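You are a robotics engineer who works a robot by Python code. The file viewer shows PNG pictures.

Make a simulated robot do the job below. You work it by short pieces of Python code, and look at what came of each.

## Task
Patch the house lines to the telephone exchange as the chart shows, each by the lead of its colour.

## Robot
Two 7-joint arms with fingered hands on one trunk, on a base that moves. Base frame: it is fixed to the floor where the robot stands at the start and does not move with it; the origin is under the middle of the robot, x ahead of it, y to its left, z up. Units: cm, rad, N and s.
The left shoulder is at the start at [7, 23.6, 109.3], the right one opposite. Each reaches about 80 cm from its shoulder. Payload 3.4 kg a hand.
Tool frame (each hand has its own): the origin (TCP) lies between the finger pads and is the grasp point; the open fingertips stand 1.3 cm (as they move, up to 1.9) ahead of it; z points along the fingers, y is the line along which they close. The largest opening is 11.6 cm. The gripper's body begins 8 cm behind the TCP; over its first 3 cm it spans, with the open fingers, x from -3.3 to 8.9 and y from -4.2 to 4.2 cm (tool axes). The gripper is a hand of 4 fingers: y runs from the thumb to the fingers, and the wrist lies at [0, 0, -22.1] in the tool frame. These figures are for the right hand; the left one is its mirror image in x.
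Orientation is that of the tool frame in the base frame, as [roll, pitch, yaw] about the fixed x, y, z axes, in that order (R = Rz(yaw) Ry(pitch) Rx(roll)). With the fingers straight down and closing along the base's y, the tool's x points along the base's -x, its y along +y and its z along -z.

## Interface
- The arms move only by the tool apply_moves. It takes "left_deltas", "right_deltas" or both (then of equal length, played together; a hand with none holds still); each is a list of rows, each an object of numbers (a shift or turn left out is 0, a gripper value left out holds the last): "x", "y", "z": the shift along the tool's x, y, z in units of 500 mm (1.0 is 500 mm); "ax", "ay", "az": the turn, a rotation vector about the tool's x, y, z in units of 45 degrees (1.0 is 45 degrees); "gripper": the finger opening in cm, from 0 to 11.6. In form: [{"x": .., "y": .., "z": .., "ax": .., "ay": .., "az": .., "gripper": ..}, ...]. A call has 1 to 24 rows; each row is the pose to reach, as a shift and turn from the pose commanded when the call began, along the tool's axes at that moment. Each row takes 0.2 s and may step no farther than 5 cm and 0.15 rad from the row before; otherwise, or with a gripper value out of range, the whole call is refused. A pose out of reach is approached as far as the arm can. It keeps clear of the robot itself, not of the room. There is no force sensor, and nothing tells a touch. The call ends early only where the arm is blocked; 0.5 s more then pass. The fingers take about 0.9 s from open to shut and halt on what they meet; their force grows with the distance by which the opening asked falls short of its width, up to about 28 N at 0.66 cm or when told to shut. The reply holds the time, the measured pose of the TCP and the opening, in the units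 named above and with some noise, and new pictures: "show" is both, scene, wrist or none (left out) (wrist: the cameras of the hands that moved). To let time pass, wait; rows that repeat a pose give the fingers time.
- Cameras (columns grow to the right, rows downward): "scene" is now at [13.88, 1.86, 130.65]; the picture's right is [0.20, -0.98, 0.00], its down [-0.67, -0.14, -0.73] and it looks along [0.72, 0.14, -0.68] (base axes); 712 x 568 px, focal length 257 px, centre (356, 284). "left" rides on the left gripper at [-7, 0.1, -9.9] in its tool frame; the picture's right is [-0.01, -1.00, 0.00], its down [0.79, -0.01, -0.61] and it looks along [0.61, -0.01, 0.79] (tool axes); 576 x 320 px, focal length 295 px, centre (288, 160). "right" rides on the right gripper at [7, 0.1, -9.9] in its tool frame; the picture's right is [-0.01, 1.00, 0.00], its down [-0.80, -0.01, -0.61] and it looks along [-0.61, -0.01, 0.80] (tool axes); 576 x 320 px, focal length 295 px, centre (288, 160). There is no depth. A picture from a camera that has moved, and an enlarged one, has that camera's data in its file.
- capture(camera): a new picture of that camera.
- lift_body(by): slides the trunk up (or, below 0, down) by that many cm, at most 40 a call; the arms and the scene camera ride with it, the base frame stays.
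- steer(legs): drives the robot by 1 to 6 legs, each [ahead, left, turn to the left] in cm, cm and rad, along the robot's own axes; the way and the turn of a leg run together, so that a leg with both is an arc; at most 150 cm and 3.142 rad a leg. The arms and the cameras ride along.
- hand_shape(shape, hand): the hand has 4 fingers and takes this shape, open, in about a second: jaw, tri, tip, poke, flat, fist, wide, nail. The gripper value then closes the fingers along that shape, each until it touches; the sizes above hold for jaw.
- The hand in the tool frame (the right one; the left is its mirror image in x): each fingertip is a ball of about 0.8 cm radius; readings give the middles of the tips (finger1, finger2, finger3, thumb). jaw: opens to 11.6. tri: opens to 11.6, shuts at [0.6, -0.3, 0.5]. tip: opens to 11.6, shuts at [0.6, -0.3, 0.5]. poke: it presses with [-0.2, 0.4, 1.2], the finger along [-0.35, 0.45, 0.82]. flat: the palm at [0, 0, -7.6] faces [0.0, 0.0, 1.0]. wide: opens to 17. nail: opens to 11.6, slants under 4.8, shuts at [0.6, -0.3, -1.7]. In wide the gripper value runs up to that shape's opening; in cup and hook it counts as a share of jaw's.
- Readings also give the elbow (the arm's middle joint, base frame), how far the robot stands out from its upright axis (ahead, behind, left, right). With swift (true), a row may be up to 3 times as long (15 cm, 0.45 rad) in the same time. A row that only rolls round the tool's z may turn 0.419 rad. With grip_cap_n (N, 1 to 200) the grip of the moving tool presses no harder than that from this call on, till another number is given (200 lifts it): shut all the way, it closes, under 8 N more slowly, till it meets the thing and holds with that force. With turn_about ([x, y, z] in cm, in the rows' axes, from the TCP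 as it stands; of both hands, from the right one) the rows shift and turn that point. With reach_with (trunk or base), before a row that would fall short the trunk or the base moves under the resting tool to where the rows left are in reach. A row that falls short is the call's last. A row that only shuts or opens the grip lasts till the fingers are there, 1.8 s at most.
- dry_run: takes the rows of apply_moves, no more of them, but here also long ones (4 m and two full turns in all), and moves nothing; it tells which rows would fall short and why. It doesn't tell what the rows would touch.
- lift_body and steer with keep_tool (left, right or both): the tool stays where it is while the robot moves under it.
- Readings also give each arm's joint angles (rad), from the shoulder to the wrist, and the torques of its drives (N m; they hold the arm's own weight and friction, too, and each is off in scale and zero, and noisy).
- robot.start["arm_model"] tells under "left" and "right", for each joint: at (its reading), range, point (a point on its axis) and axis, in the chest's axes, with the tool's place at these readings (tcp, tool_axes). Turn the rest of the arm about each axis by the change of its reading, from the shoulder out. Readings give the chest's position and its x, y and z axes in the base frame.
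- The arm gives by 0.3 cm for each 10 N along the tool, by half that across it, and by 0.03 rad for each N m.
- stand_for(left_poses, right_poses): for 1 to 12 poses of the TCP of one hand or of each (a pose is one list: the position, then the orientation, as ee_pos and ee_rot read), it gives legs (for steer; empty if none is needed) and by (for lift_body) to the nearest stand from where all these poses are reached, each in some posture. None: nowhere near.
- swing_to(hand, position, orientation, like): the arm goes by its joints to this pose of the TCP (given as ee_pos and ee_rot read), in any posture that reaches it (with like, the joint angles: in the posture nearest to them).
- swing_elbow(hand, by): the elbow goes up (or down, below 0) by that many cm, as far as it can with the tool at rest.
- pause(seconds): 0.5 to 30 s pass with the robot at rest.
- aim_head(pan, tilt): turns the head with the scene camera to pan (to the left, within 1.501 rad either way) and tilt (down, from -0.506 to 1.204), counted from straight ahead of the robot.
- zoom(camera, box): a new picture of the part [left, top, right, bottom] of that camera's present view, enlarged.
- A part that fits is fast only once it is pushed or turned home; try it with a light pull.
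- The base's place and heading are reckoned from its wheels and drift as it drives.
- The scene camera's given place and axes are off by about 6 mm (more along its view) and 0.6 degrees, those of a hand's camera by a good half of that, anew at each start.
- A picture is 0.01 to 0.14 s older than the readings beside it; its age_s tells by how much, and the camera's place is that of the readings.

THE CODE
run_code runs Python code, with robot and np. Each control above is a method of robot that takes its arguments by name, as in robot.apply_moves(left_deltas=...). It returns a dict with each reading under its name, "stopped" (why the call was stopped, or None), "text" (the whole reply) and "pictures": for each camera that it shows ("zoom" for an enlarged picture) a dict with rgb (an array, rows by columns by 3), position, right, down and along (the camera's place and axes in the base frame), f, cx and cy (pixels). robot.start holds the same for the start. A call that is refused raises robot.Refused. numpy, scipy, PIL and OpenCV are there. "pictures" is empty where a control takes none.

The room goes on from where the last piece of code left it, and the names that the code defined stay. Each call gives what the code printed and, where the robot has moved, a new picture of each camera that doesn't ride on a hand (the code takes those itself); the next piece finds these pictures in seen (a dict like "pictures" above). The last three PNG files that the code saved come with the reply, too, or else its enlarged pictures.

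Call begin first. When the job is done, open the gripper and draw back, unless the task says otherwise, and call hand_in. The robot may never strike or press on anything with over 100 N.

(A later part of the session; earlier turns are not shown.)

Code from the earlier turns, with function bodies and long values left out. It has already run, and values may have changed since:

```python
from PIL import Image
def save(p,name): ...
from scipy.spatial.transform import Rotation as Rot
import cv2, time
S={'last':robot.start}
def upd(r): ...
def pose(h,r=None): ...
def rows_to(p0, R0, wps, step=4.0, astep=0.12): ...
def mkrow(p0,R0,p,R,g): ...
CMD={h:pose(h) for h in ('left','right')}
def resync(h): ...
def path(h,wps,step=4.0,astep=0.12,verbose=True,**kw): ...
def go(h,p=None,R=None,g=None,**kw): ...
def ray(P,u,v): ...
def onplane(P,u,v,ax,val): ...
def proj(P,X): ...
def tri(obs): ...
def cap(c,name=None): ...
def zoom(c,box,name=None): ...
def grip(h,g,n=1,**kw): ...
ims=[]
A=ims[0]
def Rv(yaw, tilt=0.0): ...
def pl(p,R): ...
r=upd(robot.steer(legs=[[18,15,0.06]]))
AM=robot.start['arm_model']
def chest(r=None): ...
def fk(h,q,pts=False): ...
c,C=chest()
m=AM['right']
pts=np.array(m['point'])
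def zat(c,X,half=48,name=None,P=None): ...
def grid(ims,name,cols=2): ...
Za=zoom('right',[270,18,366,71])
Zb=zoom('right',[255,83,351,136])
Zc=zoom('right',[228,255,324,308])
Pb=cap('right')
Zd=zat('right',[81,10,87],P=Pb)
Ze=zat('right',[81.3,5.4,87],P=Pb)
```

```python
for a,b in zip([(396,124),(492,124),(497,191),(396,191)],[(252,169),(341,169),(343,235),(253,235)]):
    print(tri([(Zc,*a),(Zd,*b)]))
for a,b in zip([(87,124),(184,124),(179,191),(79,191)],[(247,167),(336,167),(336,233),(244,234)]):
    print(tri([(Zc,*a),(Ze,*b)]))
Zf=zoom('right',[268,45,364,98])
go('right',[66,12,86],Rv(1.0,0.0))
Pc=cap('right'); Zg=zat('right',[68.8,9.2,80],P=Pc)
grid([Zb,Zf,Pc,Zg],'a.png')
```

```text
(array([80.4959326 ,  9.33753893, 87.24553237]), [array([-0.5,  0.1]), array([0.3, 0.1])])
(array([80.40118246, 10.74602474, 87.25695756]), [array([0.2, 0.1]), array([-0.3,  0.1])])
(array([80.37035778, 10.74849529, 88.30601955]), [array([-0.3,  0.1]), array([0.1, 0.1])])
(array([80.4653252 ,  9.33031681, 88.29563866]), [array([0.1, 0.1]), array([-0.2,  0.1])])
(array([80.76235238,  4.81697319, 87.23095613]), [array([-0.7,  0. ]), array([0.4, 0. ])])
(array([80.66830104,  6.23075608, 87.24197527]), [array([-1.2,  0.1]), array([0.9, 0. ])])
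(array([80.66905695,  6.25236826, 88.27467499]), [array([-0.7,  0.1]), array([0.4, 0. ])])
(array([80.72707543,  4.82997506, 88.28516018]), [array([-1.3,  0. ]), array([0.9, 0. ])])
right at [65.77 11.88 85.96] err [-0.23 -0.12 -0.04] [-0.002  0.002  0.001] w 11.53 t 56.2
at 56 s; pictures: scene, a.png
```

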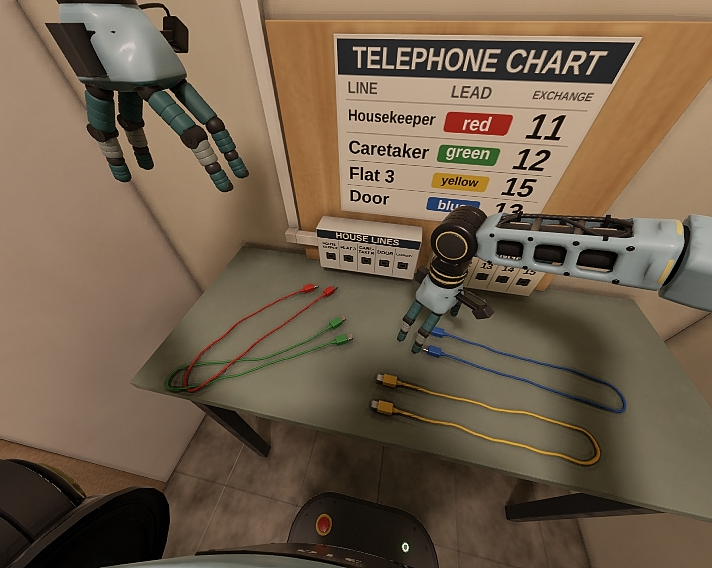

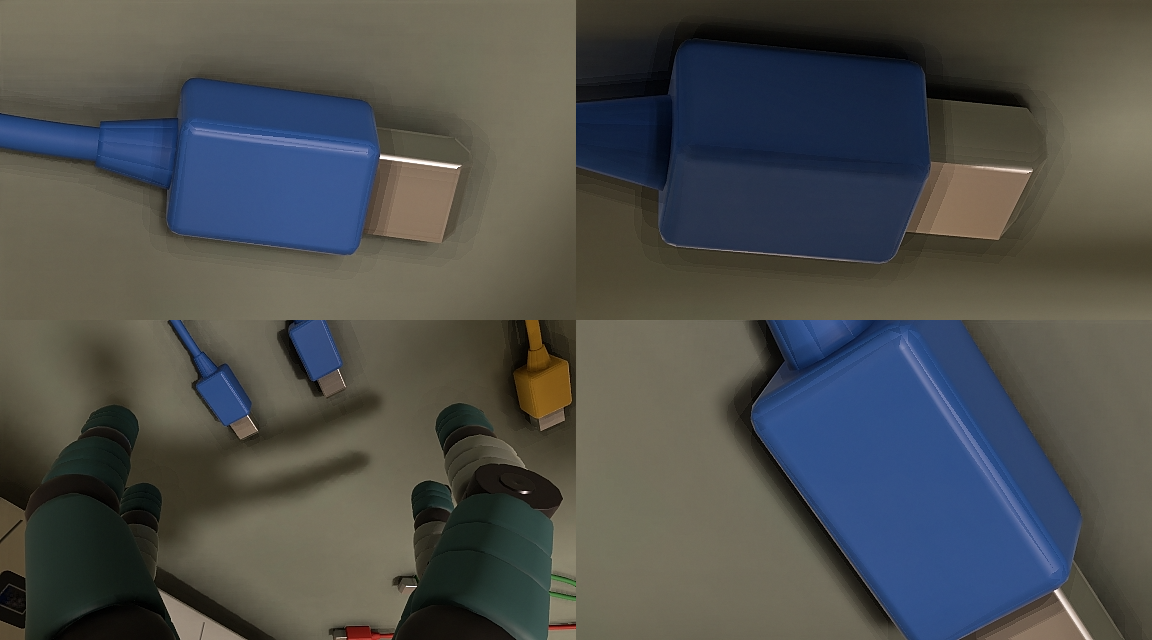

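```python
print(tri([(Zb,460,166),(Zf,456,170)]),tri([(Zb,442,242),(Zf,423,239)]),tri([(Zb,455,137),(Zf,455,108)]))
Zh=zoom('right',[175,25,355,125])
from scipy.optimize import least_squares
def cmask(rgb,col):
    im=cv2.GaussianBlur(rgb,(0,0),1.0).astype(float); r,g,b=im[...,0],im[...,1],im[...,2]
    if col=='blue': return (b>r*1.25+4)&(b>g*1.1)
    if col=='red': return (r>g*1.9+5)&(r>b*1.9+5)
    if col=='green': return (g>r*1.25+3)&(g>b*1.3+3)
    if col=='yellow': return (r>b*2.4+8)&(g>b*1.8+4)&(r>g)&(g>0.55*r)
ims=[]
for P in (Zb,Zf,Zh,Za):
    m=cmask(P['rgb'],'blue'); im=P['rgb'].copy()
    cs,_=cv2.findContours(m.astype(np.uint8),cv2.RETR_EXTERNAL,cv2.CHAIN_APPROX_NONE)
    cv2.drawContours(im,cs,-1,(255,255,0),1); ims.append(im)
grid(ims,'a.png')
```

```text
(array([67.34870714, 11.54174735, 81.32013959]), [array([ 1.9, -0.2]), array([-2.6,  0.2])]) (array([68.44465516, 11.44017898, 81.37342321]), [array([ 1.1, -0.1]), array([-1.5,  0.1])]) (array([67.31918442, 11.56921478, 80.56792401]), [array([ 2.7, -0.4]), array([-3.6,  0.3])])
at 56 s; pictures: a.png
```

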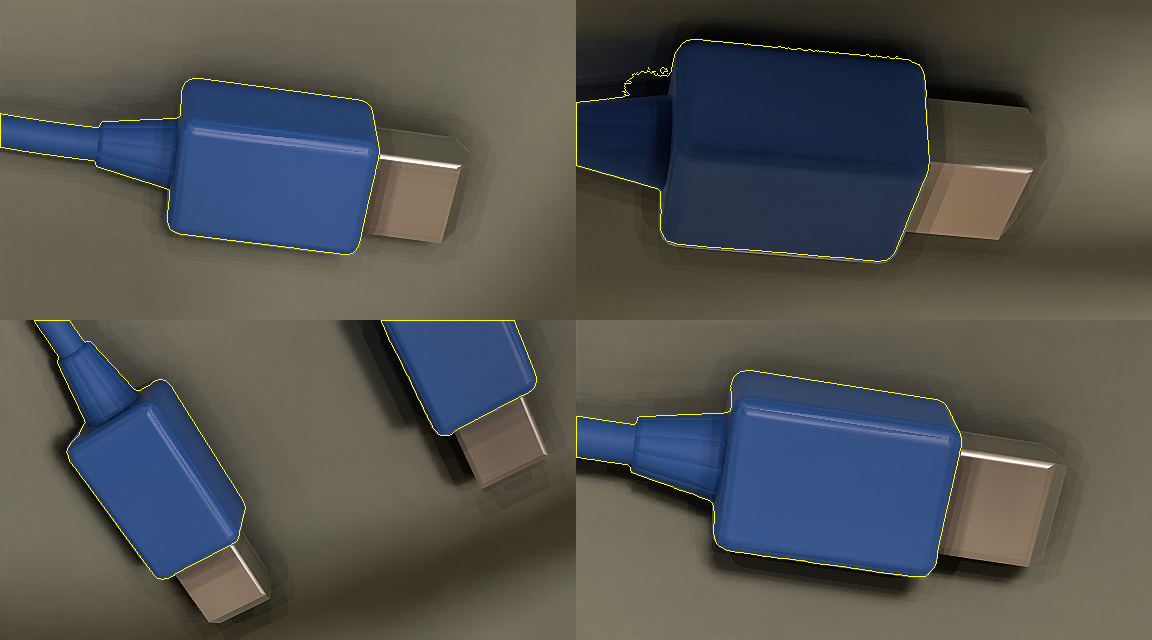

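```python
from scipy.spatial import ConvexHull
def projN(P,X):
    d=np.asarray(X,float)-np.array(P['position']); z=d@np.array(P['along'])
    return np.stack([P['cx']+P['f']*(d@np.array(P['right']))/z,P['cy']+P['f']*(d@np.array(P['down']))/z],-1)
_oct=[]
for th in np.linspace(0,np.pi/2,5):
    for ph in np.linspace(0,np.pi/2,5 if th>0 else 1): _oct.append([np.sin(th)*np.cos(ph),np.sin(th)*np.sin(ph),np.cos(th)])
_oct=np.array(_oct)
DIM=dict(L=2.7,W=1.9,H=1.5,r=0.18,bl=1.2,b0=0.5,b1=0.3,nl=1.2,nw=1.15,nh=0.8,ch=0.15)
def parts(D):
    B=[]
    for sx in(-1,1):
        for sy in(-1,1):
            for sz in(-1,1):
                s=np.array([sx,sy,sz]); B.append(s*(np.array([D['L'],D['W'],D['H']])/2-D['r'])+s*_oct*D['r']-[D['L']/2,0,0])
    B=np.vstack(B)
    a=np.linspace(0,2*np.pi,16,endpoint=False)
    ring=lambda x,r: np.stack([x+0*a,r*np.cos(a),r*np.sin(a)],1)
    Bo=np.vstack([ring(-D['L'],D['b0']),ring(-D['L']-D['bl'],D['b1'])])
    N=np.array([[x,sy*(D['nw']/2-c),sz*(D['nh']/2-c)] for x,c in((0,0),(D['nl']-D['ch'],0),(D['nl'],D['ch']*0.6)) for sy in(-1,1) for sz in(-1,1)])
    return B,Bo,N
def sdpoly(pts2,q):
    eq=ConvexHull(pts2).equations
    return (q@eq[:,:2].T+eq[:,2]).max(1)
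def contour_pts(P,col):
    m=cmask(P['rgb'],col).astype(np.uint8)
    cs,_=cv2.findContours(m,cv2.RETR_LIST,cv2.CHAIN_APPROX_NONE)
    cs=[c[:,0] for c in cs if len(c)>40]
    if not cs: return np.zeros((0,2))
    q=np.vstack(cs).astype(float)
    H,W=m.shape; q=q[(q[:,0]>1)&(q[:,0]<W-2)&(q[:,1]>1)&(q[:,1]<H-2)]
    return q[::2]+0.5
def sil_res(P,q,o,R,D):
    B,Bo,N=parts(D)
    d=np.minimum(sdpoly(projN(P,B@R.T+o),q),sdpoly(projN(P,Bo@R.T+o),q))+0.5
    return d*((o-P['position'])@P['along'])/P['f']
def draw(P,o,R,D=None,im=None,c=(255,255,255)):
    D=D or DIM
    im=P['rgb'].copy() if im is None else im
    for part in parts(D):
        q=projN(P,part@R.T+o)-0.5; h=q[ConvexHull(q).vertices]
        cv2.polylines(im,[np.round(h*16).astype(np.int32)],True,c,1,cv2.LINE_AA,4)
    return im
def Rz(a): return Rot.from_euler('z',a).as_matrix()
views=[Zb,Zf,Zh]; Q=[contour_pts(P,'blue') for P in views]
keys=['L','W','H','r','bl','b0','b1']
x=np.array([67.9,10.5,80.95,1.66]+[DIM[k] for k in keys]+[0]*6)
def unpack(x):
    D=dict(DIM); D.update(zip(keys,x[4:11])); return x[:3],Rz(x[3]),D
def offs(x,i):
    return np.zeros(3) if i==0 else x[11+3*(i-1):14+3*(i-1)]
for th in (0.5,0.3,0.15,0.06):
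    o,R,D=unpack(x); sel=[q[np.abs(sil_res(P,q,o+offs(x,i),R,D))<th] for i,(P,q) in enumerate(zip(views,Q))]
    def f(x):
        o,R,D=unpack(x); return np.concatenate([sil_res(P,q,o+offs(x,i),R,D) for i,(P,q) in enumerate(zip(views,sel))]+[x[11:]*0.3])
    x=least_squares(f,x,loss='soft_l1',f_scale=0.01).x
o,R,D=unpack(x); print(x.round(3),D)
grid([draw(P,o+offs(x,i),R,D) for i,P in enumerate(views)],'a.png')
```

```text
[62.977  9.219 89.991  1.477  1.434  0.95   0.802  0.111  1.701  0.258
  0.    -1.916 -0.161 -3.767  2.299 -0.62  -2.353] {'L': np.float64(1.4341005615243756), 'W': np.float64(0.9495022736063924), 'H': np.float64(0.8021586381811697), 'r': np.float64(0.11112224690980259), 'bl': np.float64(1.7013067229364776), 'b0': np.float64(0.2580954383752759), 'b1': np.float64(6.049312589791002e-08), 'nl': 1.2, 'nw': 1.15, 'nh': 0.8, 'ch': 0.15}
at 56 s; pictures: a.png
```

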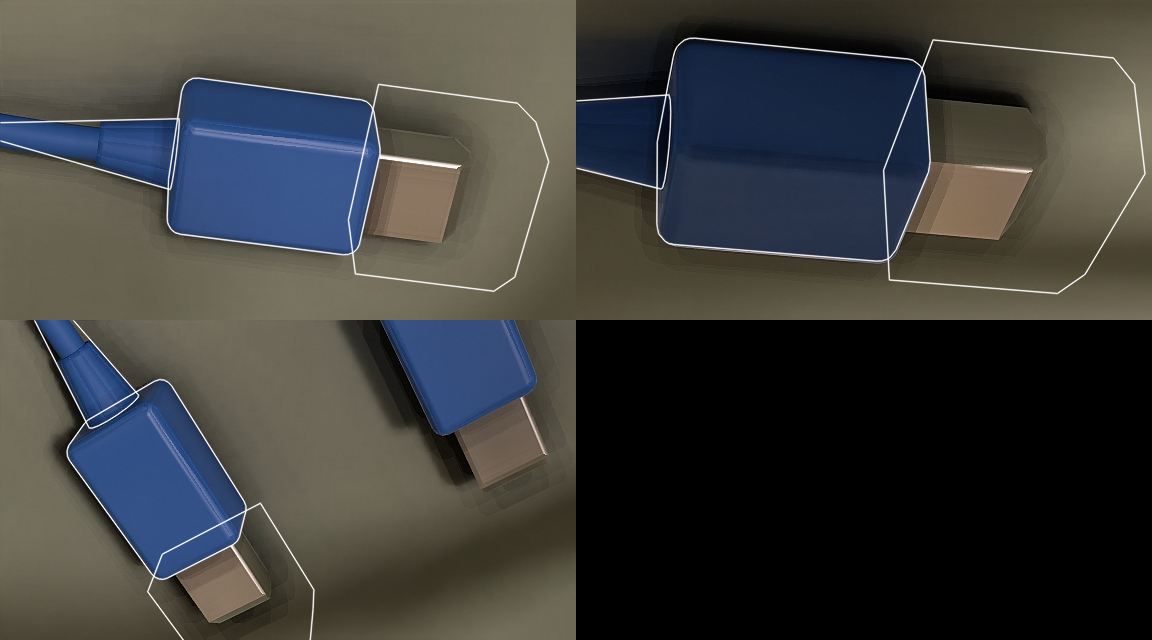

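```python
def sil_res(P,q,o,R,D):
    B,Bo,N=parts(D)
    d=np.minimum(sdpoly(projN(P,B@R.T+o),q),sdpoly(projN(P,Bo@R.T+o),q))+0.5
    return d*18/P['f']
keys=['L','W','H','r','b0','b1','b1']
x=np.array([67.9,10.5,80.95,1.48]+[DIM[k] for k in keys]+[0]*6)
for th in (0.3,0.15,0.1,0.05):
    o,R,D=unpack(x); sel=[q[np.abs(sil_res(P,q,o+offs(x,i),R,D))<th] for i,(P,q) in enumerate(zip(views,Q))]
    def f(x):
        o,R,D=unpack(x); return np.concatenate([sil_res(P,q,o+offs(x,i),R,D) for i,(P,q) in enumerate(zip(views,sel))]+[x[11:]*0.15])
    x=least_squares(f,x).x
o,R,D=unpack(x); print(x.round(3),D)
grid([draw(P,o+offs(x,i),R,D) for i,P in enumerate(views)],'a.png')
```

```text
[ 6.57800e+01  9.90300e+00  8.47340e+01  1.47900e+00  2.08600e+00
  1.37500e+00  1.17900e+00  1.71000e-01  3.96000e-01 -3.65418e+02
  1.54000e-01 -9.14000e-01 -7.60000e-02 -1.49900e+00  1.01500e+00
 -2.06000e-01 -8.35000e-01] {'L': np.float64(2.0862974312111398), 'W': np.float64(1.3750291337471485), 'H': np.float64(1.1794900106016568), 'r': np.float64(0.1705213615475778), 'bl': 1.2, 'b0': np.float64(0.3963762835953026), 'b1': np.float64(0.1542376512091532), 'nl': 1.2, 'nw': 1.15, 'nh': 0.8, 'ch': 0.15}
at 56 s; pictures: a.png
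```

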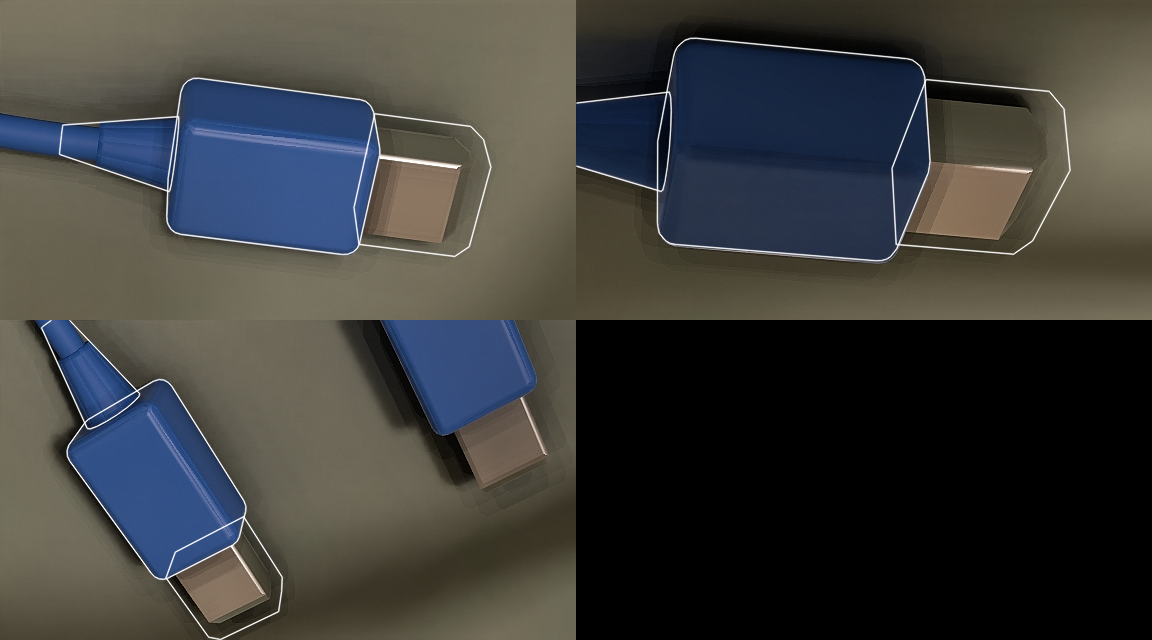

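```python
keys=['L','W','H','r','b0','b1','bl']
x=np.array([67.9,10.5,80.95,1.48]+[DIM[k] for k in keys]+[0]*6)
for th in (0.3,0.15,0.1,0.05):
    o,R,D=unpack(x); sel=[q[np.abs(sil_res(P,q,o+offs(x,i),R,D))<th] for i,(P,q) in enumerate(zip(views,Q))]
    def f(x):
        o,R,D=unpack(x); return np.concatenate([sil_res(P,q,o+offs(x,i),R,D) for i,(P,q) in enumerate(zip(views,sel))]+[x[11:]*2,[(x[10]-1.15)*10]])
    x=least_squares(f,x).x
o,R,D=unpack(x); np.set_printoptions(suppress=True); print(x.round(3),D)
grid([draw(P,o+offs(x,i),R,D) for i,P in enumerate(views)],'a.png')
```

```text
[67.796 10.412 80.968  1.478  2.58   1.685  1.478  0.216  0.495  0.245
  1.155 -0.027 -0.    -0.011  0.144  0.105  0.105] {'L': np.float64(2.579547629732884), 'W': np.float64(1.685086828066725), 'H': np.float64(1.477595051536122), 'r': np.float64(0.21592371045507772), 'bl': np.float64(1.1553261112970805), 'b0': np.float64(0.49492765996376464), 'b1': np.float64(0.24474996934482968), 'nl': 1.2, 'nw': 1.15, 'nh': 0.8, 'ch': 0.15}
at 56 s; pictures: a.png
```

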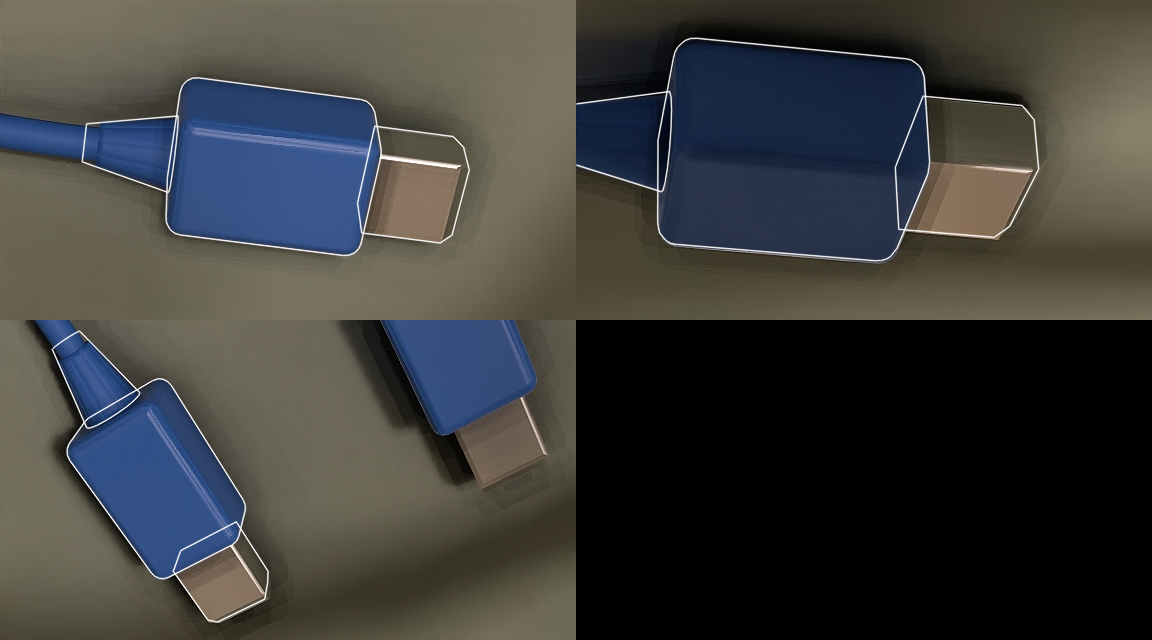

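```python
DIM.update(L=2.6,W=1.7,H=1.5,r=0.21,bl=1.0,b0=0.5,b1=0.28,nl=1.25,nw=1.15,nh=0.8,ch=0.18)
def Rh(h,yaw,tilt=0.,roll=0.):
    B=np.diag([-1.,1,-1]) if h=='right' else np.diag([1.,-1,-1])
    return Rz(yaw)@Rot.from_euler('y',-tilt).as_matrix()@Rot.from_euler('x',roll).as_matrix()@B
WY=0.062
def sockdet(P,X,yaw=None,half=2.0,res=0.02):
    yaw=WY if yaw is None else yaw
    ey=Rz(yaw)[:,1]; ez=np.array([0,0,1.])
    g=np.arange(-half,half+1e-6,res); A,B=np.meshgrid(g,g)
    W=np.array(X)+(-A[...,None])*ey+(-B[...,None])*ez
    uv=(projN(P,W)-0.5).astype(np.float32)
    im=cv2.remap(P['rgb'],uv[...,0],uv[...,1],cv2.INTER_LINEAR,borderMode=cv2.BORDER_REPLICATE)
    gr=np.log(im.astype(np.float32).mean(2)+12)
    best=None
    for s in (0.96,0.98,1.0,1.02,1.04):
        t=np.arange(-0.92,0.921,res); a,b=np.meshgrid(t,t[8:-8])
        d=np.maximum(np.abs(a)-0.675*s,np.abs(b)-0.495*s)
        T=np.exp(-(d/0.035)**2).astype(np.float32)
        M=cv2.matchTemplate(gr,T,cv2.TM_CCOEFF_NORMED); _,mx,_,(i,j)=cv2.minMaxLoc(M)
        if best is None or mx>best[0]:
            di=dj=0
            if 0<i<M.shape[1]-1 and 0<j<M.shape[0]-1:
                di=0.5*(M[j,i-1]-M[j,i+1])/(M[j,i-1]-2*mx+M[j,i+1]); dj=0.5*(M[j-1,i]-M[j+1,i])/(M[j-1,i]-2*mx+M[j+1,i])
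            best=(mx,(i+di+(T.shape[1]-1)/2)*res-half,(j+dj+(T.shape[0]-1)/2)*res-half,s)
    mx,a,b,s=best
    Xn=np.array(X)-a*ey-b*ez
    cv2.circle(im,(int((a+half)/res),int((b+half)/res)),3,(255,0,0),-1)
    return dict(uv=projN(P,Xn),X=Xn,score=mx,s=s,im=im)
E11=np.array([80.43,10.04,87.78]); ey=Rz(WY)[:,1]
SOCK={str(11+i):E11-4.5*i*ey for i in range(5)}
for i,n in enumerate(['hk','f3','ct','door','la']): SOCK[n]=E11+(27.3-4.5*i)*ey
OBS=[]
def observe(h,names,half=48):
    out=[]; P0=cap(h)
    for n in names:
        u,v=proj(P0,SOCK[n])
        if not(20<u<556 and 15<v<305): continue
        r=robot.zoom(camera=h,box=[int(x) for x in (lambda u,v:[u-half,v-round(half/1.8),u+half,v+round(half/1.8)])(round(np.clip(u,half,576-half)),round(np.clip(v,half/1.8+1,319-half/1.8)))])
        P=r['pictures']['zoom']; d=sockdet(P,SOCK[n])
        d.update(P={k:v for k,v in P.items() if k!='rgb'},n=n,h=h,view=len(set(o['view'] for o in OBS)),keys=[k for k in r if k not in('pictures','text')])
        out.append(d)
    OBS.extend([d for d in out if d['score']>0.5])
    print([(d['n'],round(d['score'],2),d['s'],(d['X']-SOCK[d['n']]).round(2).tolist()) for d in out])
    return out
go('right',[68,10,90],Rh('right',0.06,0.3)); robot.pause(seconds=0.5)
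out=observe('right',['la','11','12','13'])
print(out[0]['keys'])
grid([d['im'] for d in out],'a.png',4)
```

```text
right at [67.87  9.96 89.87] err [-0.13 -0.04 -0.13] [ 0.001  0.003 -0.002] w 11.53 t 58.6
[('la', 0.8, 0.98, [-0.01, 0.18, -0.0]), ('11', 0.84, 0.98, [-0.01, 0.14, -0.03]), ('12', 0.87, 0.98, [-0.01, 0.15, -0.05]), ('13', 0.64, 1.0, [-0.01, 0.14, -0.06])]
['stopped', '5.93 times; it has an f, cx and cy of its own']
at 59 s; pictures: scene, a.png
```

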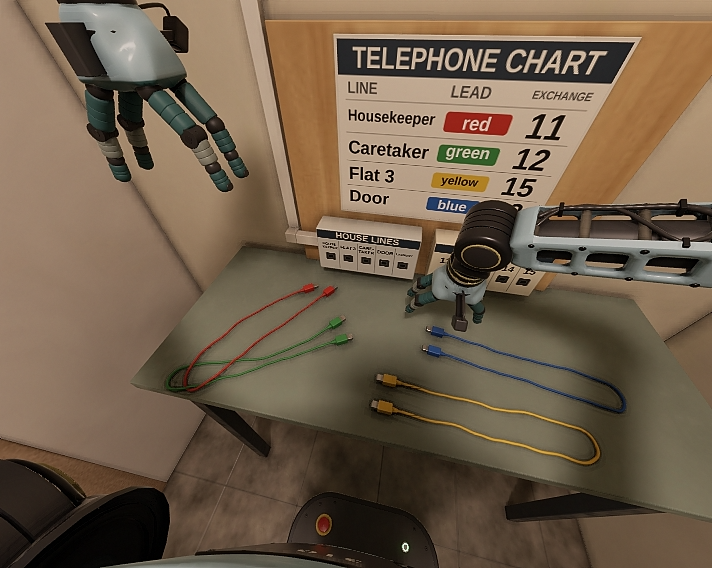

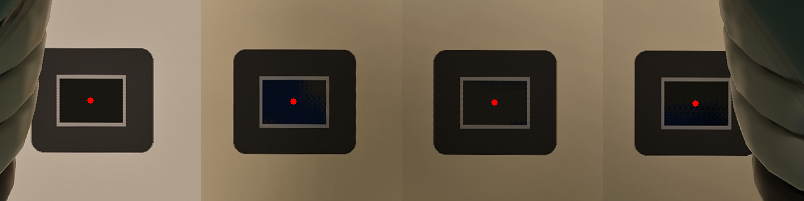

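```python
ALL=list(SOCK)
for p,yaw,tilt,roll in [([70,10,90],0.06,0.0,0),([68,16,90],-0.5,0.2,0),([66,4,91],0.65,0.2,0),([66,2,91],0.06,0.7,0),([66,8,92],0.06,0.4,0.6),([66,8,92],0.06,0.4,-0.45),([66,20,91],0.4,0.4,0.0),([70,-4,90],0.06,0.1,0)]:
    go('right',p,Rh('right',yaw,tilt,roll)); robot.pause(seconds=0.5)
    observe('right',ALL)
print(S['last']['right_joint angles'])
```

```text
right at [69.95 10.05 89.96] err [-0.05  0.05 -0.04] [-0.001  0.005 -0.001] w 11.53 t 60.3
[('11', 0.9, 0.98, [-0.0, 0.01, 0.32]), ('12', 0.87, 0.98, [-0.0, 0.06, 0.31]), ('13', 0.31, 1.04, [-0.0, 0.06, 0.34]), ('14', 0.03, 1.04, [-0.01, 0.19, 1.0]), ('ct', 0.42, 0.96, [0.01, -0.15, 0.38]), ('door', 0.03, 0.96, [-0.01, 0.18, -1.24]), ('la', 0.43, 0.96, [0.0, -0.04, 0.35])]
right at [67.92 16.18 89.85] err [-0.08  0.18 -0.15] [ 0.002  0.    -0.003] w 11.53 t 62.4
[('11', 0.9, 0.98, [-0.02, 0.29, 0.11]), ('12', 0.88, 0.98, [-0.02, 0.27, 0.1]), ('13', 0.87, 1.0, [-0.01, 0.23, 0.09]), ('14', 0.9, 1.0, [-0.01, 0.18, 0.08]), ('15', 0.13, 0.96, [-0.04, 0.58, 1.24]), ('door', 0.14, 1.04, [0.05, -0.83, -1.13]), ('la', 0.23, 0.96, [-0.02, 0.38, 0.12])]
right at [65.94  3.97 91.  ] err [-0.06 -0.03  0.  ] [ 0.002  0.004 -0.   ] w 11.53 t 65.5
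[('11', 0.79, 0.98, [0.01, -0.19, 0.14]), ('12', 0.74, 0.98, [0.01, -0.18, 0.12]), ('13', 0.17, 1.02, [-0.03, 0.42, -0.33]), ('14', 0.1, 0.96, [0.05, -0.74, 0.16]), ('hk', 0.15, 0.96, [-0.04, 0.64, -0.7]), ('f3', 0.11, 0.96, [-0.05, 0.77, 0.66]), ('ct', 0.8, 0.98, [0.02, -0.25, 0.22]), ('door', 0.8, 0.98, [0.01, -0.2, 0.2]), ('la', 0.75, 0.98, [0.01, -0.15, 0.18])]
right at [65.95  1.95 90.93] err [-0.05 -0.05 -0.07] [ 0.002 -0.001  0.   ] w 11.53 t 68.0
[('11', 0.78, 1.0, [0.01, -0.1, 0.08]), ('12', 0.78, 1.0, [0.01, -0.12, 0.06]), ('13', 0.77, 1.0, [0.01, -0.15, 0.04]), ('14', 0.76, 1.0, [0.01, -0.19, 0.01]), ('15', 0.78, 1.0, [0.01, -0.24, -0.01]), ('door', 0.2, 0.96, [0.02, -0.3, 0.45]), ('la', 0.11, 1.04, [0.06, -1.05, 0.41])]
right at [65.77  7.91 91.87] err [-0.23 -0.09 -0.13] [-0.003  0.006  0.001] w 11.53 t 70.5
[('11', 0.79, 0.98, [0.01, -0.12, -0.1]), ('12', 0.76, 0.98, [0.01, -0.12, -0.11]), ('13', 0.12, 1.04, [-0.02, 0.34, -1.24]), ('14', 0.13, 0.96, [-0.07, 1.08, 0.46]), ('hk', 0.84, 0.98, [0.02, -0.28, -0.0]), ('f3', 0.8, 0.98, [0.01, -0.21, -0.02]), ('ct', 0.79, 0.98, [0.01, -0.15, -0.03]), ('door', 0.79, 0.98, [0.01, -0.1, -0.05]), ('la', 0.76, 0.98, [0.0, -0.07, -0.07])]
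right at [65.84  8.01 91.96] err [-0.16  0.01 -0.04] [ 0.003  0.007 -0.002] w 11.53 t 73.4
[('11', 0.76, 0.98, [-0.01, 0.09, 0.05]), ('12', 0.75, 1.0, [-0.01, 0.08, 0.05]), ('13', 0.78, 1.0, [-0.0, 0.07, 0.05]), ('14', 0.79, 1.0, [-0.0, 0.04, 0.05]), ('15', 0.81, 1.0, [-0.0, 0.02, 0.04]), ('door', 0.3, 0.98, [-0.01, 0.2, 0.06]), ('la', 0.14, 0.96, [-0.04, 0.58, -0.79])]
right at [65.87 20.05 91.03] err [-0.13  0.05  0.03] [-0.005 -0.003 -0.002] w 11.53 t 75.7
[('11', 0.18, 0.96, [0.05, -0.86, 0.13]), ('hk', 0.78, 0.98, [-0.01, 0.16, 0.11]), ('f3', 0.76, 0.98, [-0.01, 0.2, 0.09]), ('ct', 0.76, 0.98, [-0.02, 0.24, 0.07]), ('door', 0.74, 0.98, [-0.02, 0.28, 0.05]), ('la', 0.8, 0.98, [-0.02, 0.3, 0.03])]
right at [69.6  -4.2  89.84] err [-0.4  -0.2  -0.16] [-0.    -0.001 -0.001] w 11.53 t 78.4
[('11', 0.14, 1.04, [0.04, -0.67, -0.97]), ('12', 0.59, 0.96, [0.02, -0.31, 0.22]), ('13', 0.8, 0.98, [0.02, -0.26, 0.22]), ('14', 0.86, 0.98, [0.02, -0.25, 0.22]), ('15', 0.91, 0.98, [0.02, -0.25, 0.22])]
[2.059, 0.84, -2.103, 1.763, 1.782, -1.297, -0.738]
at 79 s; pictures: scene, 171_zoom.png, 172_zoom.png, 173_zoom.png
```

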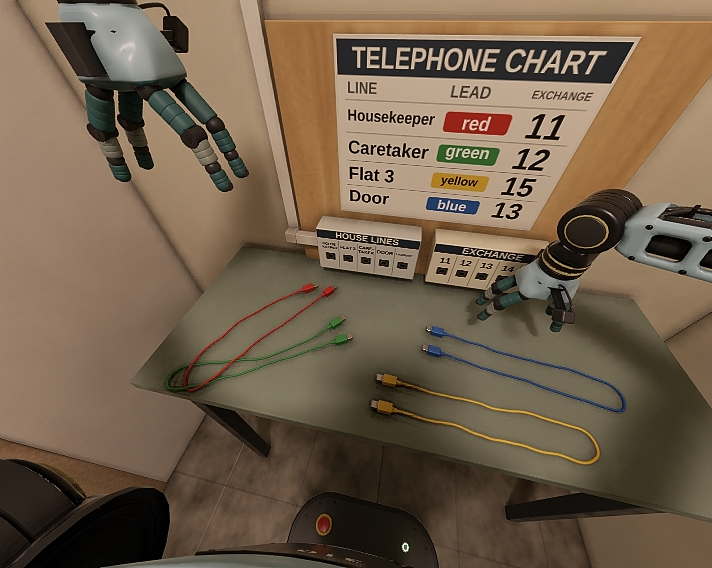

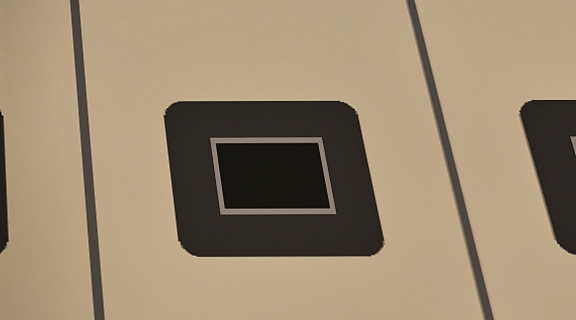

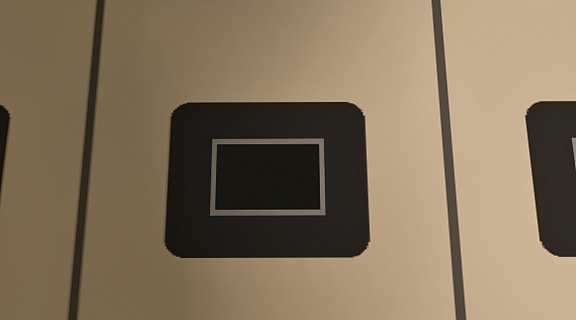

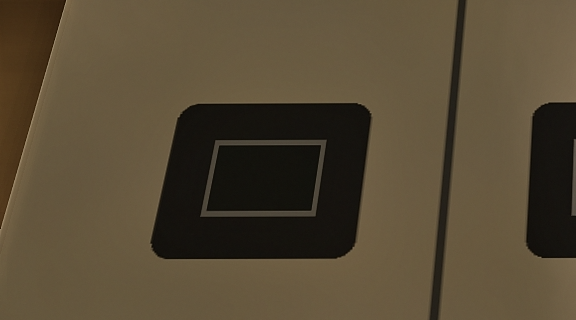

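```python
go('right',[60,-14,96],Rh('right',0.06))
resync('left')
go('left',[58,42,102])
path('left',[([58,42,102],Rh('left',0.06+np.pi/2),None),([58,42,102],Rh('left',0.06),None)])
print(S['last']['left_joint angles'],S['last']['left_elbow'])
go('left',[66,33,92],Rh('left',0.06,0.3)); robot.pause(seconds=0.5)
out=observe('left',ALL); cap('left','a.png')
```

```text
right at [ 59.66 -13.95  95.99] err [-0.34  0.05 -0.01] [ 0.001  0.003 -0.003] w 11.53 t 80.7
left at [ 57.95  42.   102.14] err [-0.05  0.    0.14] [0. 0. 0.] w 11.59 t 83.1
left at [ 58.07  42.11 102.1 ] err [0.07 0.11 0.1 ] [-0.002  0.003 -0.002] w 11.59 t 89.8
[2.178, 1.03, -1.808, 1.92, 1.96, -1.737, -0.693] [35.38, 61.89, 118.1]
left at [65.73 33.01 92.22] err [-0.27  0.01  0.22] [0.    0.009 0.   ] w 11.59 t 91.2
[('hk', 0.92, 1.0, [-0.05, 0.76, -0.49]), ('f3', 0.81, 1.0, [-0.05, 0.73, -0.53]), ('ct', 0.8, 1.0, [-0.04, 0.69, -0.58]), ('door', 0.81, 1.0, [-0.04, 0.64, -0.62]), ('la', 0.16, 0.98, [0.07, -1.08, -0.48])]
at 92 s; pictures: scene, a.png
```

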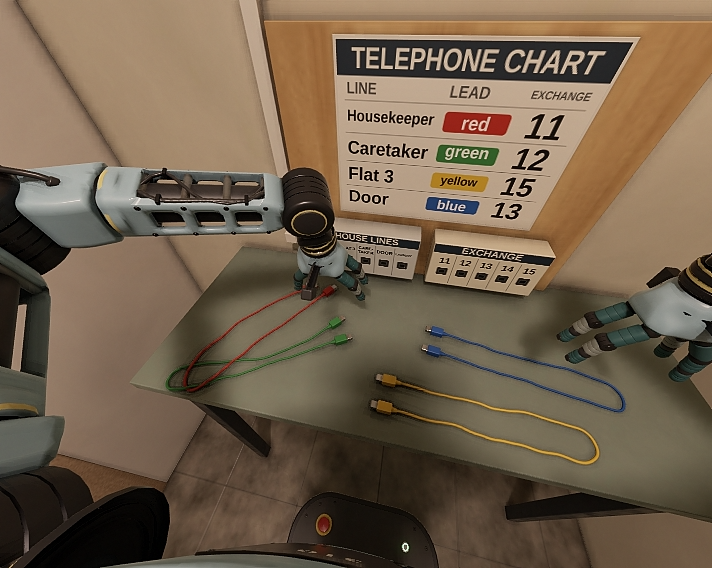

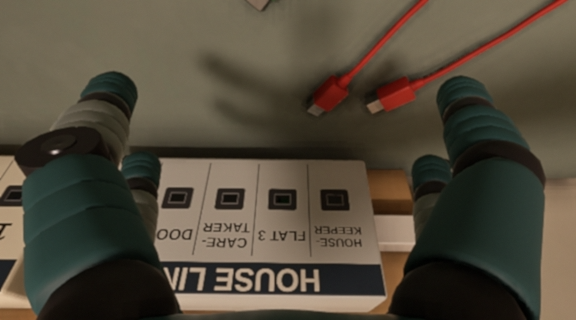

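```python
for p,yaw,tilt,roll in [([69,32,90],0.06,0.0,0),([66,25,91],0.55,0.2,0),([65,36,91],-0.6,0.2,0),([65,30,92],0.06,0.7,0),([65,28,92],0.06,0.4,-0.6),([65,28,92],0.06,0.4,0.45),([66,20,91],-0.5,0.4,0.0),([68,26,90],0.06,0.1,0)]:
    go('left',p,Rh('left',yaw,tilt,roll)); robot.pause(seconds=0.5)
    observe('left',ALL)
def corr(P,c):
    M=np.array([P['right'],P['down'],P['along']]).T
    U,_,Vt=np.linalg.svd(M); M=U@Vt
    Q=dict(P); Q['position']=np.array(P['position'])+M@c[:3]
    M2=M@Rot.from_rotvec(c[3:6]).as_matrix(); Q['right'],Q['down'],Q['along']=M2.T
    return Q
O=[o for o in OBS if o['score']>0.7]; nv=max(o['view'] for o in O)+1
def socks(x):
    e=Rz(x[3])[:,1]; d={}
    for i in range(5): d[str(11+i)]=x[:3]-x[4]*i*e
    for i,n in enumerate(['hk','f3','ct','door','la']): d[n]=x[:3]+(x[5]-x[4]*i)*e+[x[6],0,x[7]]
    return d
def f(x):
    sk=socks(x); res=[]
    for o in O:
        c=x[8:14] if o['h']=='right' else x[14:20]
        P=corr(corr(o['P'],c),x[20+6*o['view']:26+6*o['view']])
        res+=list((projN(P,sk[o['n']])-o['uv'])/1.5)
    res+=list(x[8:20]/np.tile([.3,.3,.3,.006,.006,.006],2))
    res+=list(x[20:]/np.tile([.04,.04,.04,.0015,.0015,.0015],nv))
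    return np.array(res)
x0=np.r_[E11,WY,4.5,27.3,0,0,np.zeros(12+6*nv)]
sol=least_squares(f,x0,x_scale='jac'); x=sol.x
sd=np.sqrt(np.diag(np.linalg.inv(sol.jac.T@sol.jac)))
print(x[:8].round(3),sd[:8].round(3)); print(x[8:14].round(4),sd[8:14].round(4)); print(x[14:20].round(4),sd[14:20].round(4))
print('rms',np.sqrt(np.mean(sol.fun[:2*len(O)]**2)),x[20:].reshape(-1,6).std(0))
cap('left','a.png');
```

```text
left at [68.85 31.94 90.06] err [-0.15 -0.06  0.06] [-0.002  0.003  0.002] w 11.59 t 92.9
[('hk', 0.9, 1.0, [-0.04, 0.61, -0.4]), ('f3', 0.94, 1.0, [-0.03, 0.55, -0.43]), ('ct', 0.82, 1.0, [-0.03, 0.49, -0.47]), ('door', 0.79, 1.0, [-0.03, 0.41, -0.5]), ('la', 0.09, 0.96, [-0.06, 0.98, 0.12])]
left at [65.93 24.8  91.26] err [-0.07 -0.2   0.26] [-0.002  0.002  0.003] w 11.59 t 95.0
[('hk', 0.88, 1.0, [-0.02, 0.28, -0.27]), ('f3', 0.9, 1.0, [-0.02, 0.27, -0.3]), ('ct', 0.91, 1.0, [-0.02, 0.24, -0.32]), ('door', 0.93, 1.0, [-0.01, 0.21, -0.35]), ('la', 0.17, 0.98, [-0.06, 1.03, -0.65])]
left at [64.97 35.93 91.11] err [-0.03 -0.07  0.11] [-0.002  0.002  0.   ] w 11.59 t 98.1
[('11', 0.82, 1.0, [-0.04, 0.56, -0.41]), ('12', 0.12, 1.0, [0.07, -1.08, 0.34]), ('13', 0.11, 0.96, [0.02, -0.24, -0.59]), ('hk', 0.4, 0.98, [-0.06, 0.95, -0.21]), ('f3', 0.8, 1.0, [-0.06, 0.93, -0.24]), ('ct', 0.8, 1.0, [-0.06, 0.9, -0.27]), ('door', 0.79, 1.0, [-0.05, 0.85, -0.3]), ('la', 0.8, 1.0, [-0.05, 0.79, -0.34])]
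left at [64.85 30.02 92.2 ] err [-0.15  0.02  0.2 ] [ 0.005  0.001 -0.003] w 11.59 t 100.6
[('11', 0.21, 0.96, [-0.01, 0.24, -0.11]), ('hk', 0.79, 1.0, [-0.04, 0.64, -0.52]), ('f3', 0.77, 1.0, [-0.04, 0.61, -0.54]), ('ct', 0.8, 1.0, [-0.04, 0.57, -0.56]), ('door', 0.79, 1.0, [-0.03, 0.53, -0.59]), ('la', 0.79, 1.0, [-0.03, 0.49, -0.61])]
left at [64.74 28.07 92.24] err [-0.26  0.07  0.24] [-0.002 -0.001 -0.003] w 11.59 t 102.9
[('11', 0.8, 1.0, [-0.0, 0.06, -0.62]), ('12', 0.78, 1.0, [0.0, -0.03, -0.65]), ('13', 0.8, 1.0, [0.01, -0.13, -0.68]), ('14', 0.45, 0.96, [0.01, -0.19, -0.73]), ('15', 0.26, 0.96, [0.05, -0.81, -0.18]), ('hk', 0.15, 0.96, [-0.07, 1.08, 1.24]), ('f3', 0.66, 1.0, [-0.03, 0.56, -0.47]), ('ct', 0.8, 1.0, [-0.03, 0.49, -0.5]), ('door', 0.8, 1.0, [-0.03, 0.41, -0.53]), ('la', 0.78, 1.0, [-0.02, 0.34, -0.56])]
left at [64.91 27.94 92.1 ] err [-0.09 -0.06  0.1 ] [0.002 0.002 0.003] w 11.59 t 105.8
[('hk', 0.81, 1.0, [-0.05, 0.74, -0.44]), ('f3', 0.81, 1.0, [-0.04, 0.7, -0.47]), ('ct', 0.73, 1.0, [-0.04, 0.67, -0.49]), ('door', 0.8, 1.0, [-0.04, 0.63, -0.51]), ('la', 0.1, 1.04, [0.04, -0.68, -0.76])]
left at [65.93 19.99 91.16] err [-0.07 -0.01  0.16] [-0.002 -0.001 -0.002] w 11.59 t 108.6
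[('11', 0.8, 1.0, [-0.02, 0.33, -0.4]), ('12', 0.8, 1.0, [-0.02, 0.28, -0.43]), ('13', 0.78, 1.0, [-0.01, 0.23, -0.46]), ('14', 0.8, 1.0, [-0.01, 0.18, -0.49]), ('15', 0.27, 0.96, [-0.01, 0.15, -0.53]), ('ct', 0.19, 0.96, [-0.02, 0.31, 0.04]), ('door', 0.22, 1.0, [-0.05, 0.78, 0.83]), ('la', 0.8, 1.0, [-0.03, 0.51, -0.33])]
left at [67.67 25.93 90.06] err [-0.33 -0.07  0.06] [-0.005 -0.001  0.001] w 11.59 t 110.9
[('11', 0.07, 1.04, [0.06, -1.02, 1.24]), ('hk', 0.18, 1.04, [0.05, -0.77, 0.2]), ('f3', 0.92, 0.98, [-0.04, 0.63, -0.24]), ('ct', 0.94, 0.98, [-0.04, 0.62, -0.27]), ('door', 0.88, 1.0, [-0.04, 0.6, -0.31]), ('la', 0.81, 1.0, [-0.04, 0.58, -0.35])]
[80.912 10.142 87.543  0.06   4.601 27.998  0.026 -0.023] [0.048 0.053 0.052 0.002 0.01  0.056 0.033 0.019]
[-0.0775 -0.0001  0.0252  0.0037  0.0041 -0.003 ] [0.085  0.0651 0.05   0.0019 0.0022 0.0013]
[ 0.0428  0.3231  0.0327 -0.0034 -0.0021 -0.005 ] [0.0861 0.0623 0.0501 0.0019 0.0022 0.0012]
rms 0.28223158050266867 [0.02682696 0.03600923 0.02326957 0.00126531 0.00095133 0.00036719]
at 111 s; pictures: scene, a.png
```

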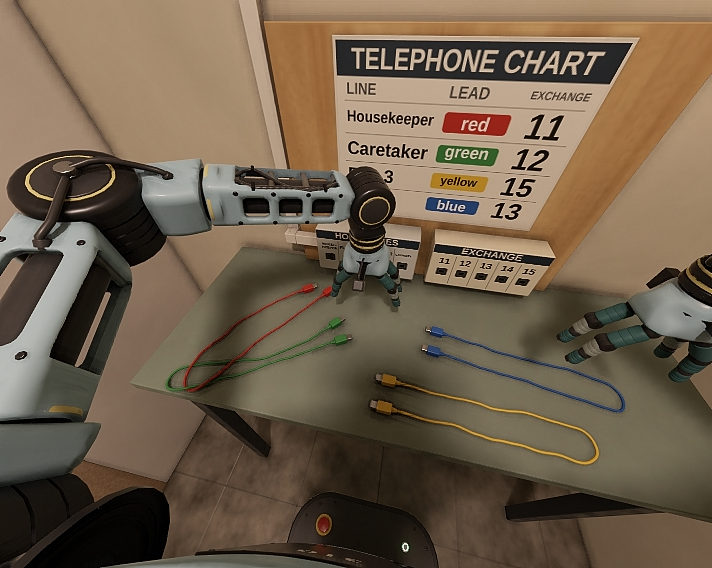

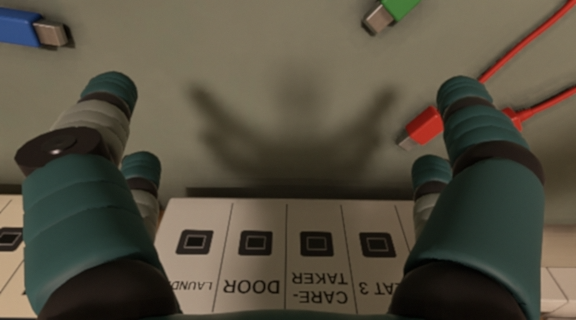

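```python
CAL={'right':x[8:14].copy(),'left':x[14:20].copy()}; SOCK=socks(x); WY=float(x[3]); SOCK0={k:v.copy() for k,v in SOCK.items()}
def cap(c,name=None):
    P=robot.capture(camera=c)['pictures'][c]
    if c in CAL: P=corr(P,CAL[c])
    if name: save(P,name)
    return P
def zoom(c,box,name=None):
    P=robot.zoom(camera=c,box=[int(b) for b in box])['pictures']['zoom']
    if c in CAL: P=corr(P,CAL[c])
    if name: save(P,name)
    return P
views=[corr(P,CAL['right']) for P in (Zb,Zf,Zh)]
keys=['L','W','H','r','b0','b1','bl']
x=np.array([68.1,10.5,80.7,1.48]+[DIM[k] for k in keys]+[0]*6)
for th in (0.4,0.3,0.15,0.1,0.05):
    o,R,D=unpack(x); sel=[q[np.abs(sil_res(P,q,o+offs(x,i),R,D))<th] for i,(P,q) in enumerate(zip(views,Q))]
    def f(x):
        o,R,D=unpack(x); return np.concatenate([sil_res(P,q,o+offs(x,i),R,D) for i,(P,q) in enumerate(zip(views,sel))]+[x[11:]*2,[(x[10]-1.0)*10]])
    x=least_squares(f,x).x
print(x.round(3))
go('left',[70,42,88],Rh('left',-0.65)); robot.pause(seconds=0.5)
Pl=cap('left','a.png')
```

```text
[67.743 10.414 80.875  1.484  2.58   1.692  1.469  0.213  0.485  0.294
  1.005  0.    -0.021  0.012  0.211  0.077  0.123]
left at [69.93 41.91 88.17] err [-0.07 -0.09  0.17] [-0.005  0.005 -0.003] w 11.59 t 113.1
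at 114 s; pictures: scene, a.png
```

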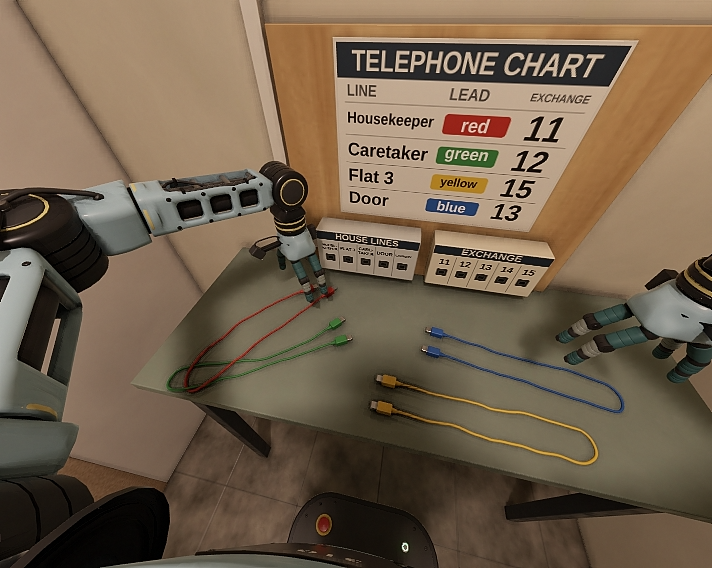

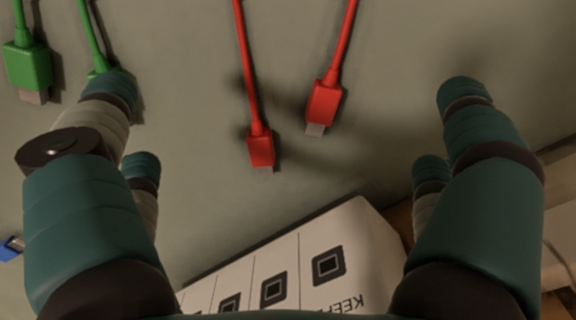

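```python
DIM.update(L=2.6,W=1.7,H=1.49,r=0.21,bl=1.0,b0=0.49,b1=0.29)
TZ=80.05; PZ=TZ+0.75
go('left',[60,42,98],Rh('left',0.06))
path('right',[([58,-5,98],Rh('right',-1.5),None),([58,-5,98],Rh('right',-3.0),None)])
print(S['last']['right_joint angles'])
go('right',None,Rh('right',-3.2,0.3))
print(S['last']['right_joint angles'])
Pt=cap('right'); Image.fromarray(cv2.resize(Pt['rgb'][::-1,::-1],None,fx=2,fy=2)).save('a.png')
```

```text
left at [59.81 42.17 97.91] err [-0.19  0.17 -0.09] [-0.004 -0.003 -0.004] w 11.59 t 115.4
right at [57.75 -4.97 97.94] err [-0.25  0.03 -0.06] [0.001 0.007 0.003] w 11.53 t 121.7
[2.424, 1.033, -2.152, 2.115, 2.014, -1.527, 2.44]
right at [57.8  -5.02 97.95] err [-0.2  -0.02 -0.05] [-0.001  0.008 -0.002] w 11.53 t 123.0
[2.309, 0.897, -2.161, 1.852, 2.236, -1.663, 2.498]
at 123 s; pictures: scene, a.png
```

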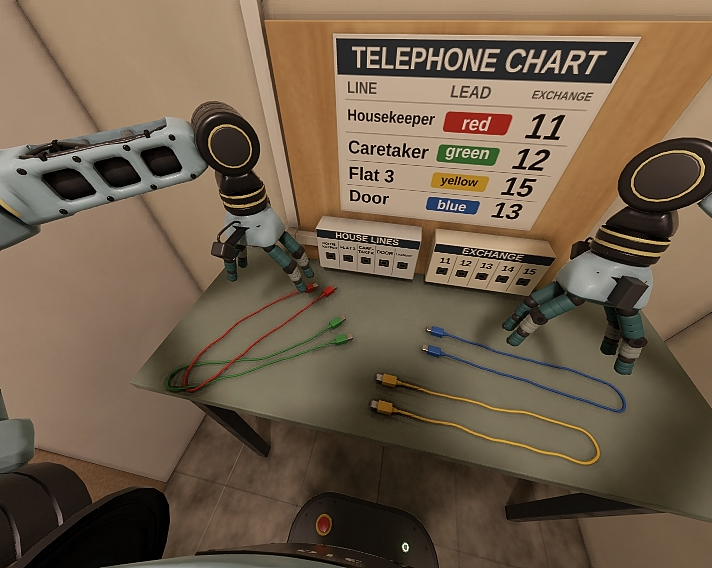

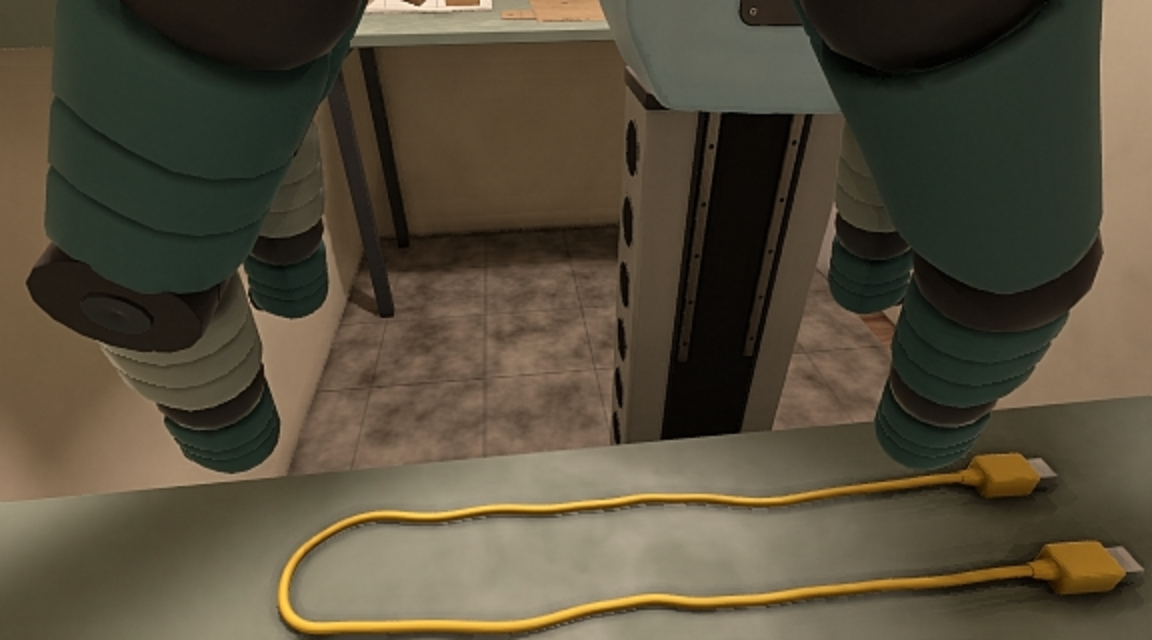

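```python
path('right',[([58,-5,98],Rh('right',-1.5),None),([58,-5,95],Rh('right',0.06,0.2),None)])
go('left',[57,28,95],Rh('left',0.06,0.2))
r=upd(robot.steer(legs=[[9.5,4.5,0.0]])); print(r['robot x, y, heading'],r['chest position'],r['stopped'])
for h in CMD: resync(h)
def refit_socks(obs):
    global SOCK,WY
    O=[o for o in obs if o['score']>0.7]; vs=sorted(set(o['view'] for o in O)); c0=SOCK0['11']
    def sk(x): return {k:Rz(x[3])@(v-c0)+c0+x[:3] for k,v in SOCK0.items()}
    def f(x):
        s=sk(x); res=[]
        for o in O:
            i=vs.index(o['view']); res+=list((projN(corr(o['P'],x[4+6*i:10+6*i]),s[o['n']])-o['uv'])/1.0)
        return np.r_[res,x[4:]/np.tile([.05,.05,.05,.0015,.0015,.0015],len(vs)),x[2]/0.1]
    sol=least_squares(f,np.zeros(4+6*len(vs)),x_scale='jac'); x=sol.x
    SOCK=sk(x); WY=WY0+x[3]; print('shift',x[:4].round(4),'rms',np.sqrt(np.mean(sol.fun[:2*len(O)]**2)).round(2),x[4:].round(3))
WY0=WY
VN=[0]
def observe(h,names,half=48,verbose=True):
    out=[]; P0=cap(h); VN[0]+=1
    for n in names:
        u,v=proj(P0,SOCK[n])
        if not(20<u<556 and 15<v<305): continue
        u=round(np.clip(u,half,576-half)); v=round(np.clip(v,half/1.8+1,319-half/1.8)); hv=round(half/1.8)
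        P=zoom(h,[u-half,v-hv,u+half,v+hv]); d=sockdet(P,SOCK[n])
        d.update(P={k:v for k,v in P.items() if k!='rgb'},n=n,h=h,view=VN[0]); out.append(d)
    if verbose: print([(d['n'],round(d['score'],2),(d['X']-SOCK[d['n']]).round(2).tolist()) for d in out if d['score']>0.6])
    return out
robot.pause(seconds=1)
ob=observe('left',ALL)+observe('right',ALL); refit_socks(ob)
grid([cap('left'),cap('right')],'a.png')
```

```text
right at [57.88 -4.95 95.  ] err [-0.12  0.05  0.  ] [ 0.002  0.    -0.002] w 11.53 t 130.1
left at [56.74 28.05 95.11] err [-0.26  0.05  0.11] [0.001 0.    0.002] w 11.59 t 131.6
[27.06, 20.23, 0.065] [27.06, 20.19, 109.47] None
[('hk', 0.91, [0.0, -0.01, 0.02]), ('f3', 0.89, [0.0, -0.02, 0.02]), ('ct', 0.79, [0.0, -0.03, 0.02]), ('door', 0.8, [0.0, -0.03, 0.02])]
[('11', 0.79, [0.01, -0.12, 0.19]), ('12', 0.78, [0.01, -0.11, 0.18]), ('13', 0.83, [0.01, -0.09, 0.17]), ('14', 0.92, [0.0, -0.08, 0.16]), ('15', 0.9, [0.0, -0.07, 0.15])]
shift [ 0.0184 -0.0547  0.07    0.0002] rms 0.18 [-0.022  0.029  0.012 -0.001 -0.     0.     0.021 -0.042 -0.     0.001
  0.    -0.001]
at 134 s; pictures: scene, a.png
```

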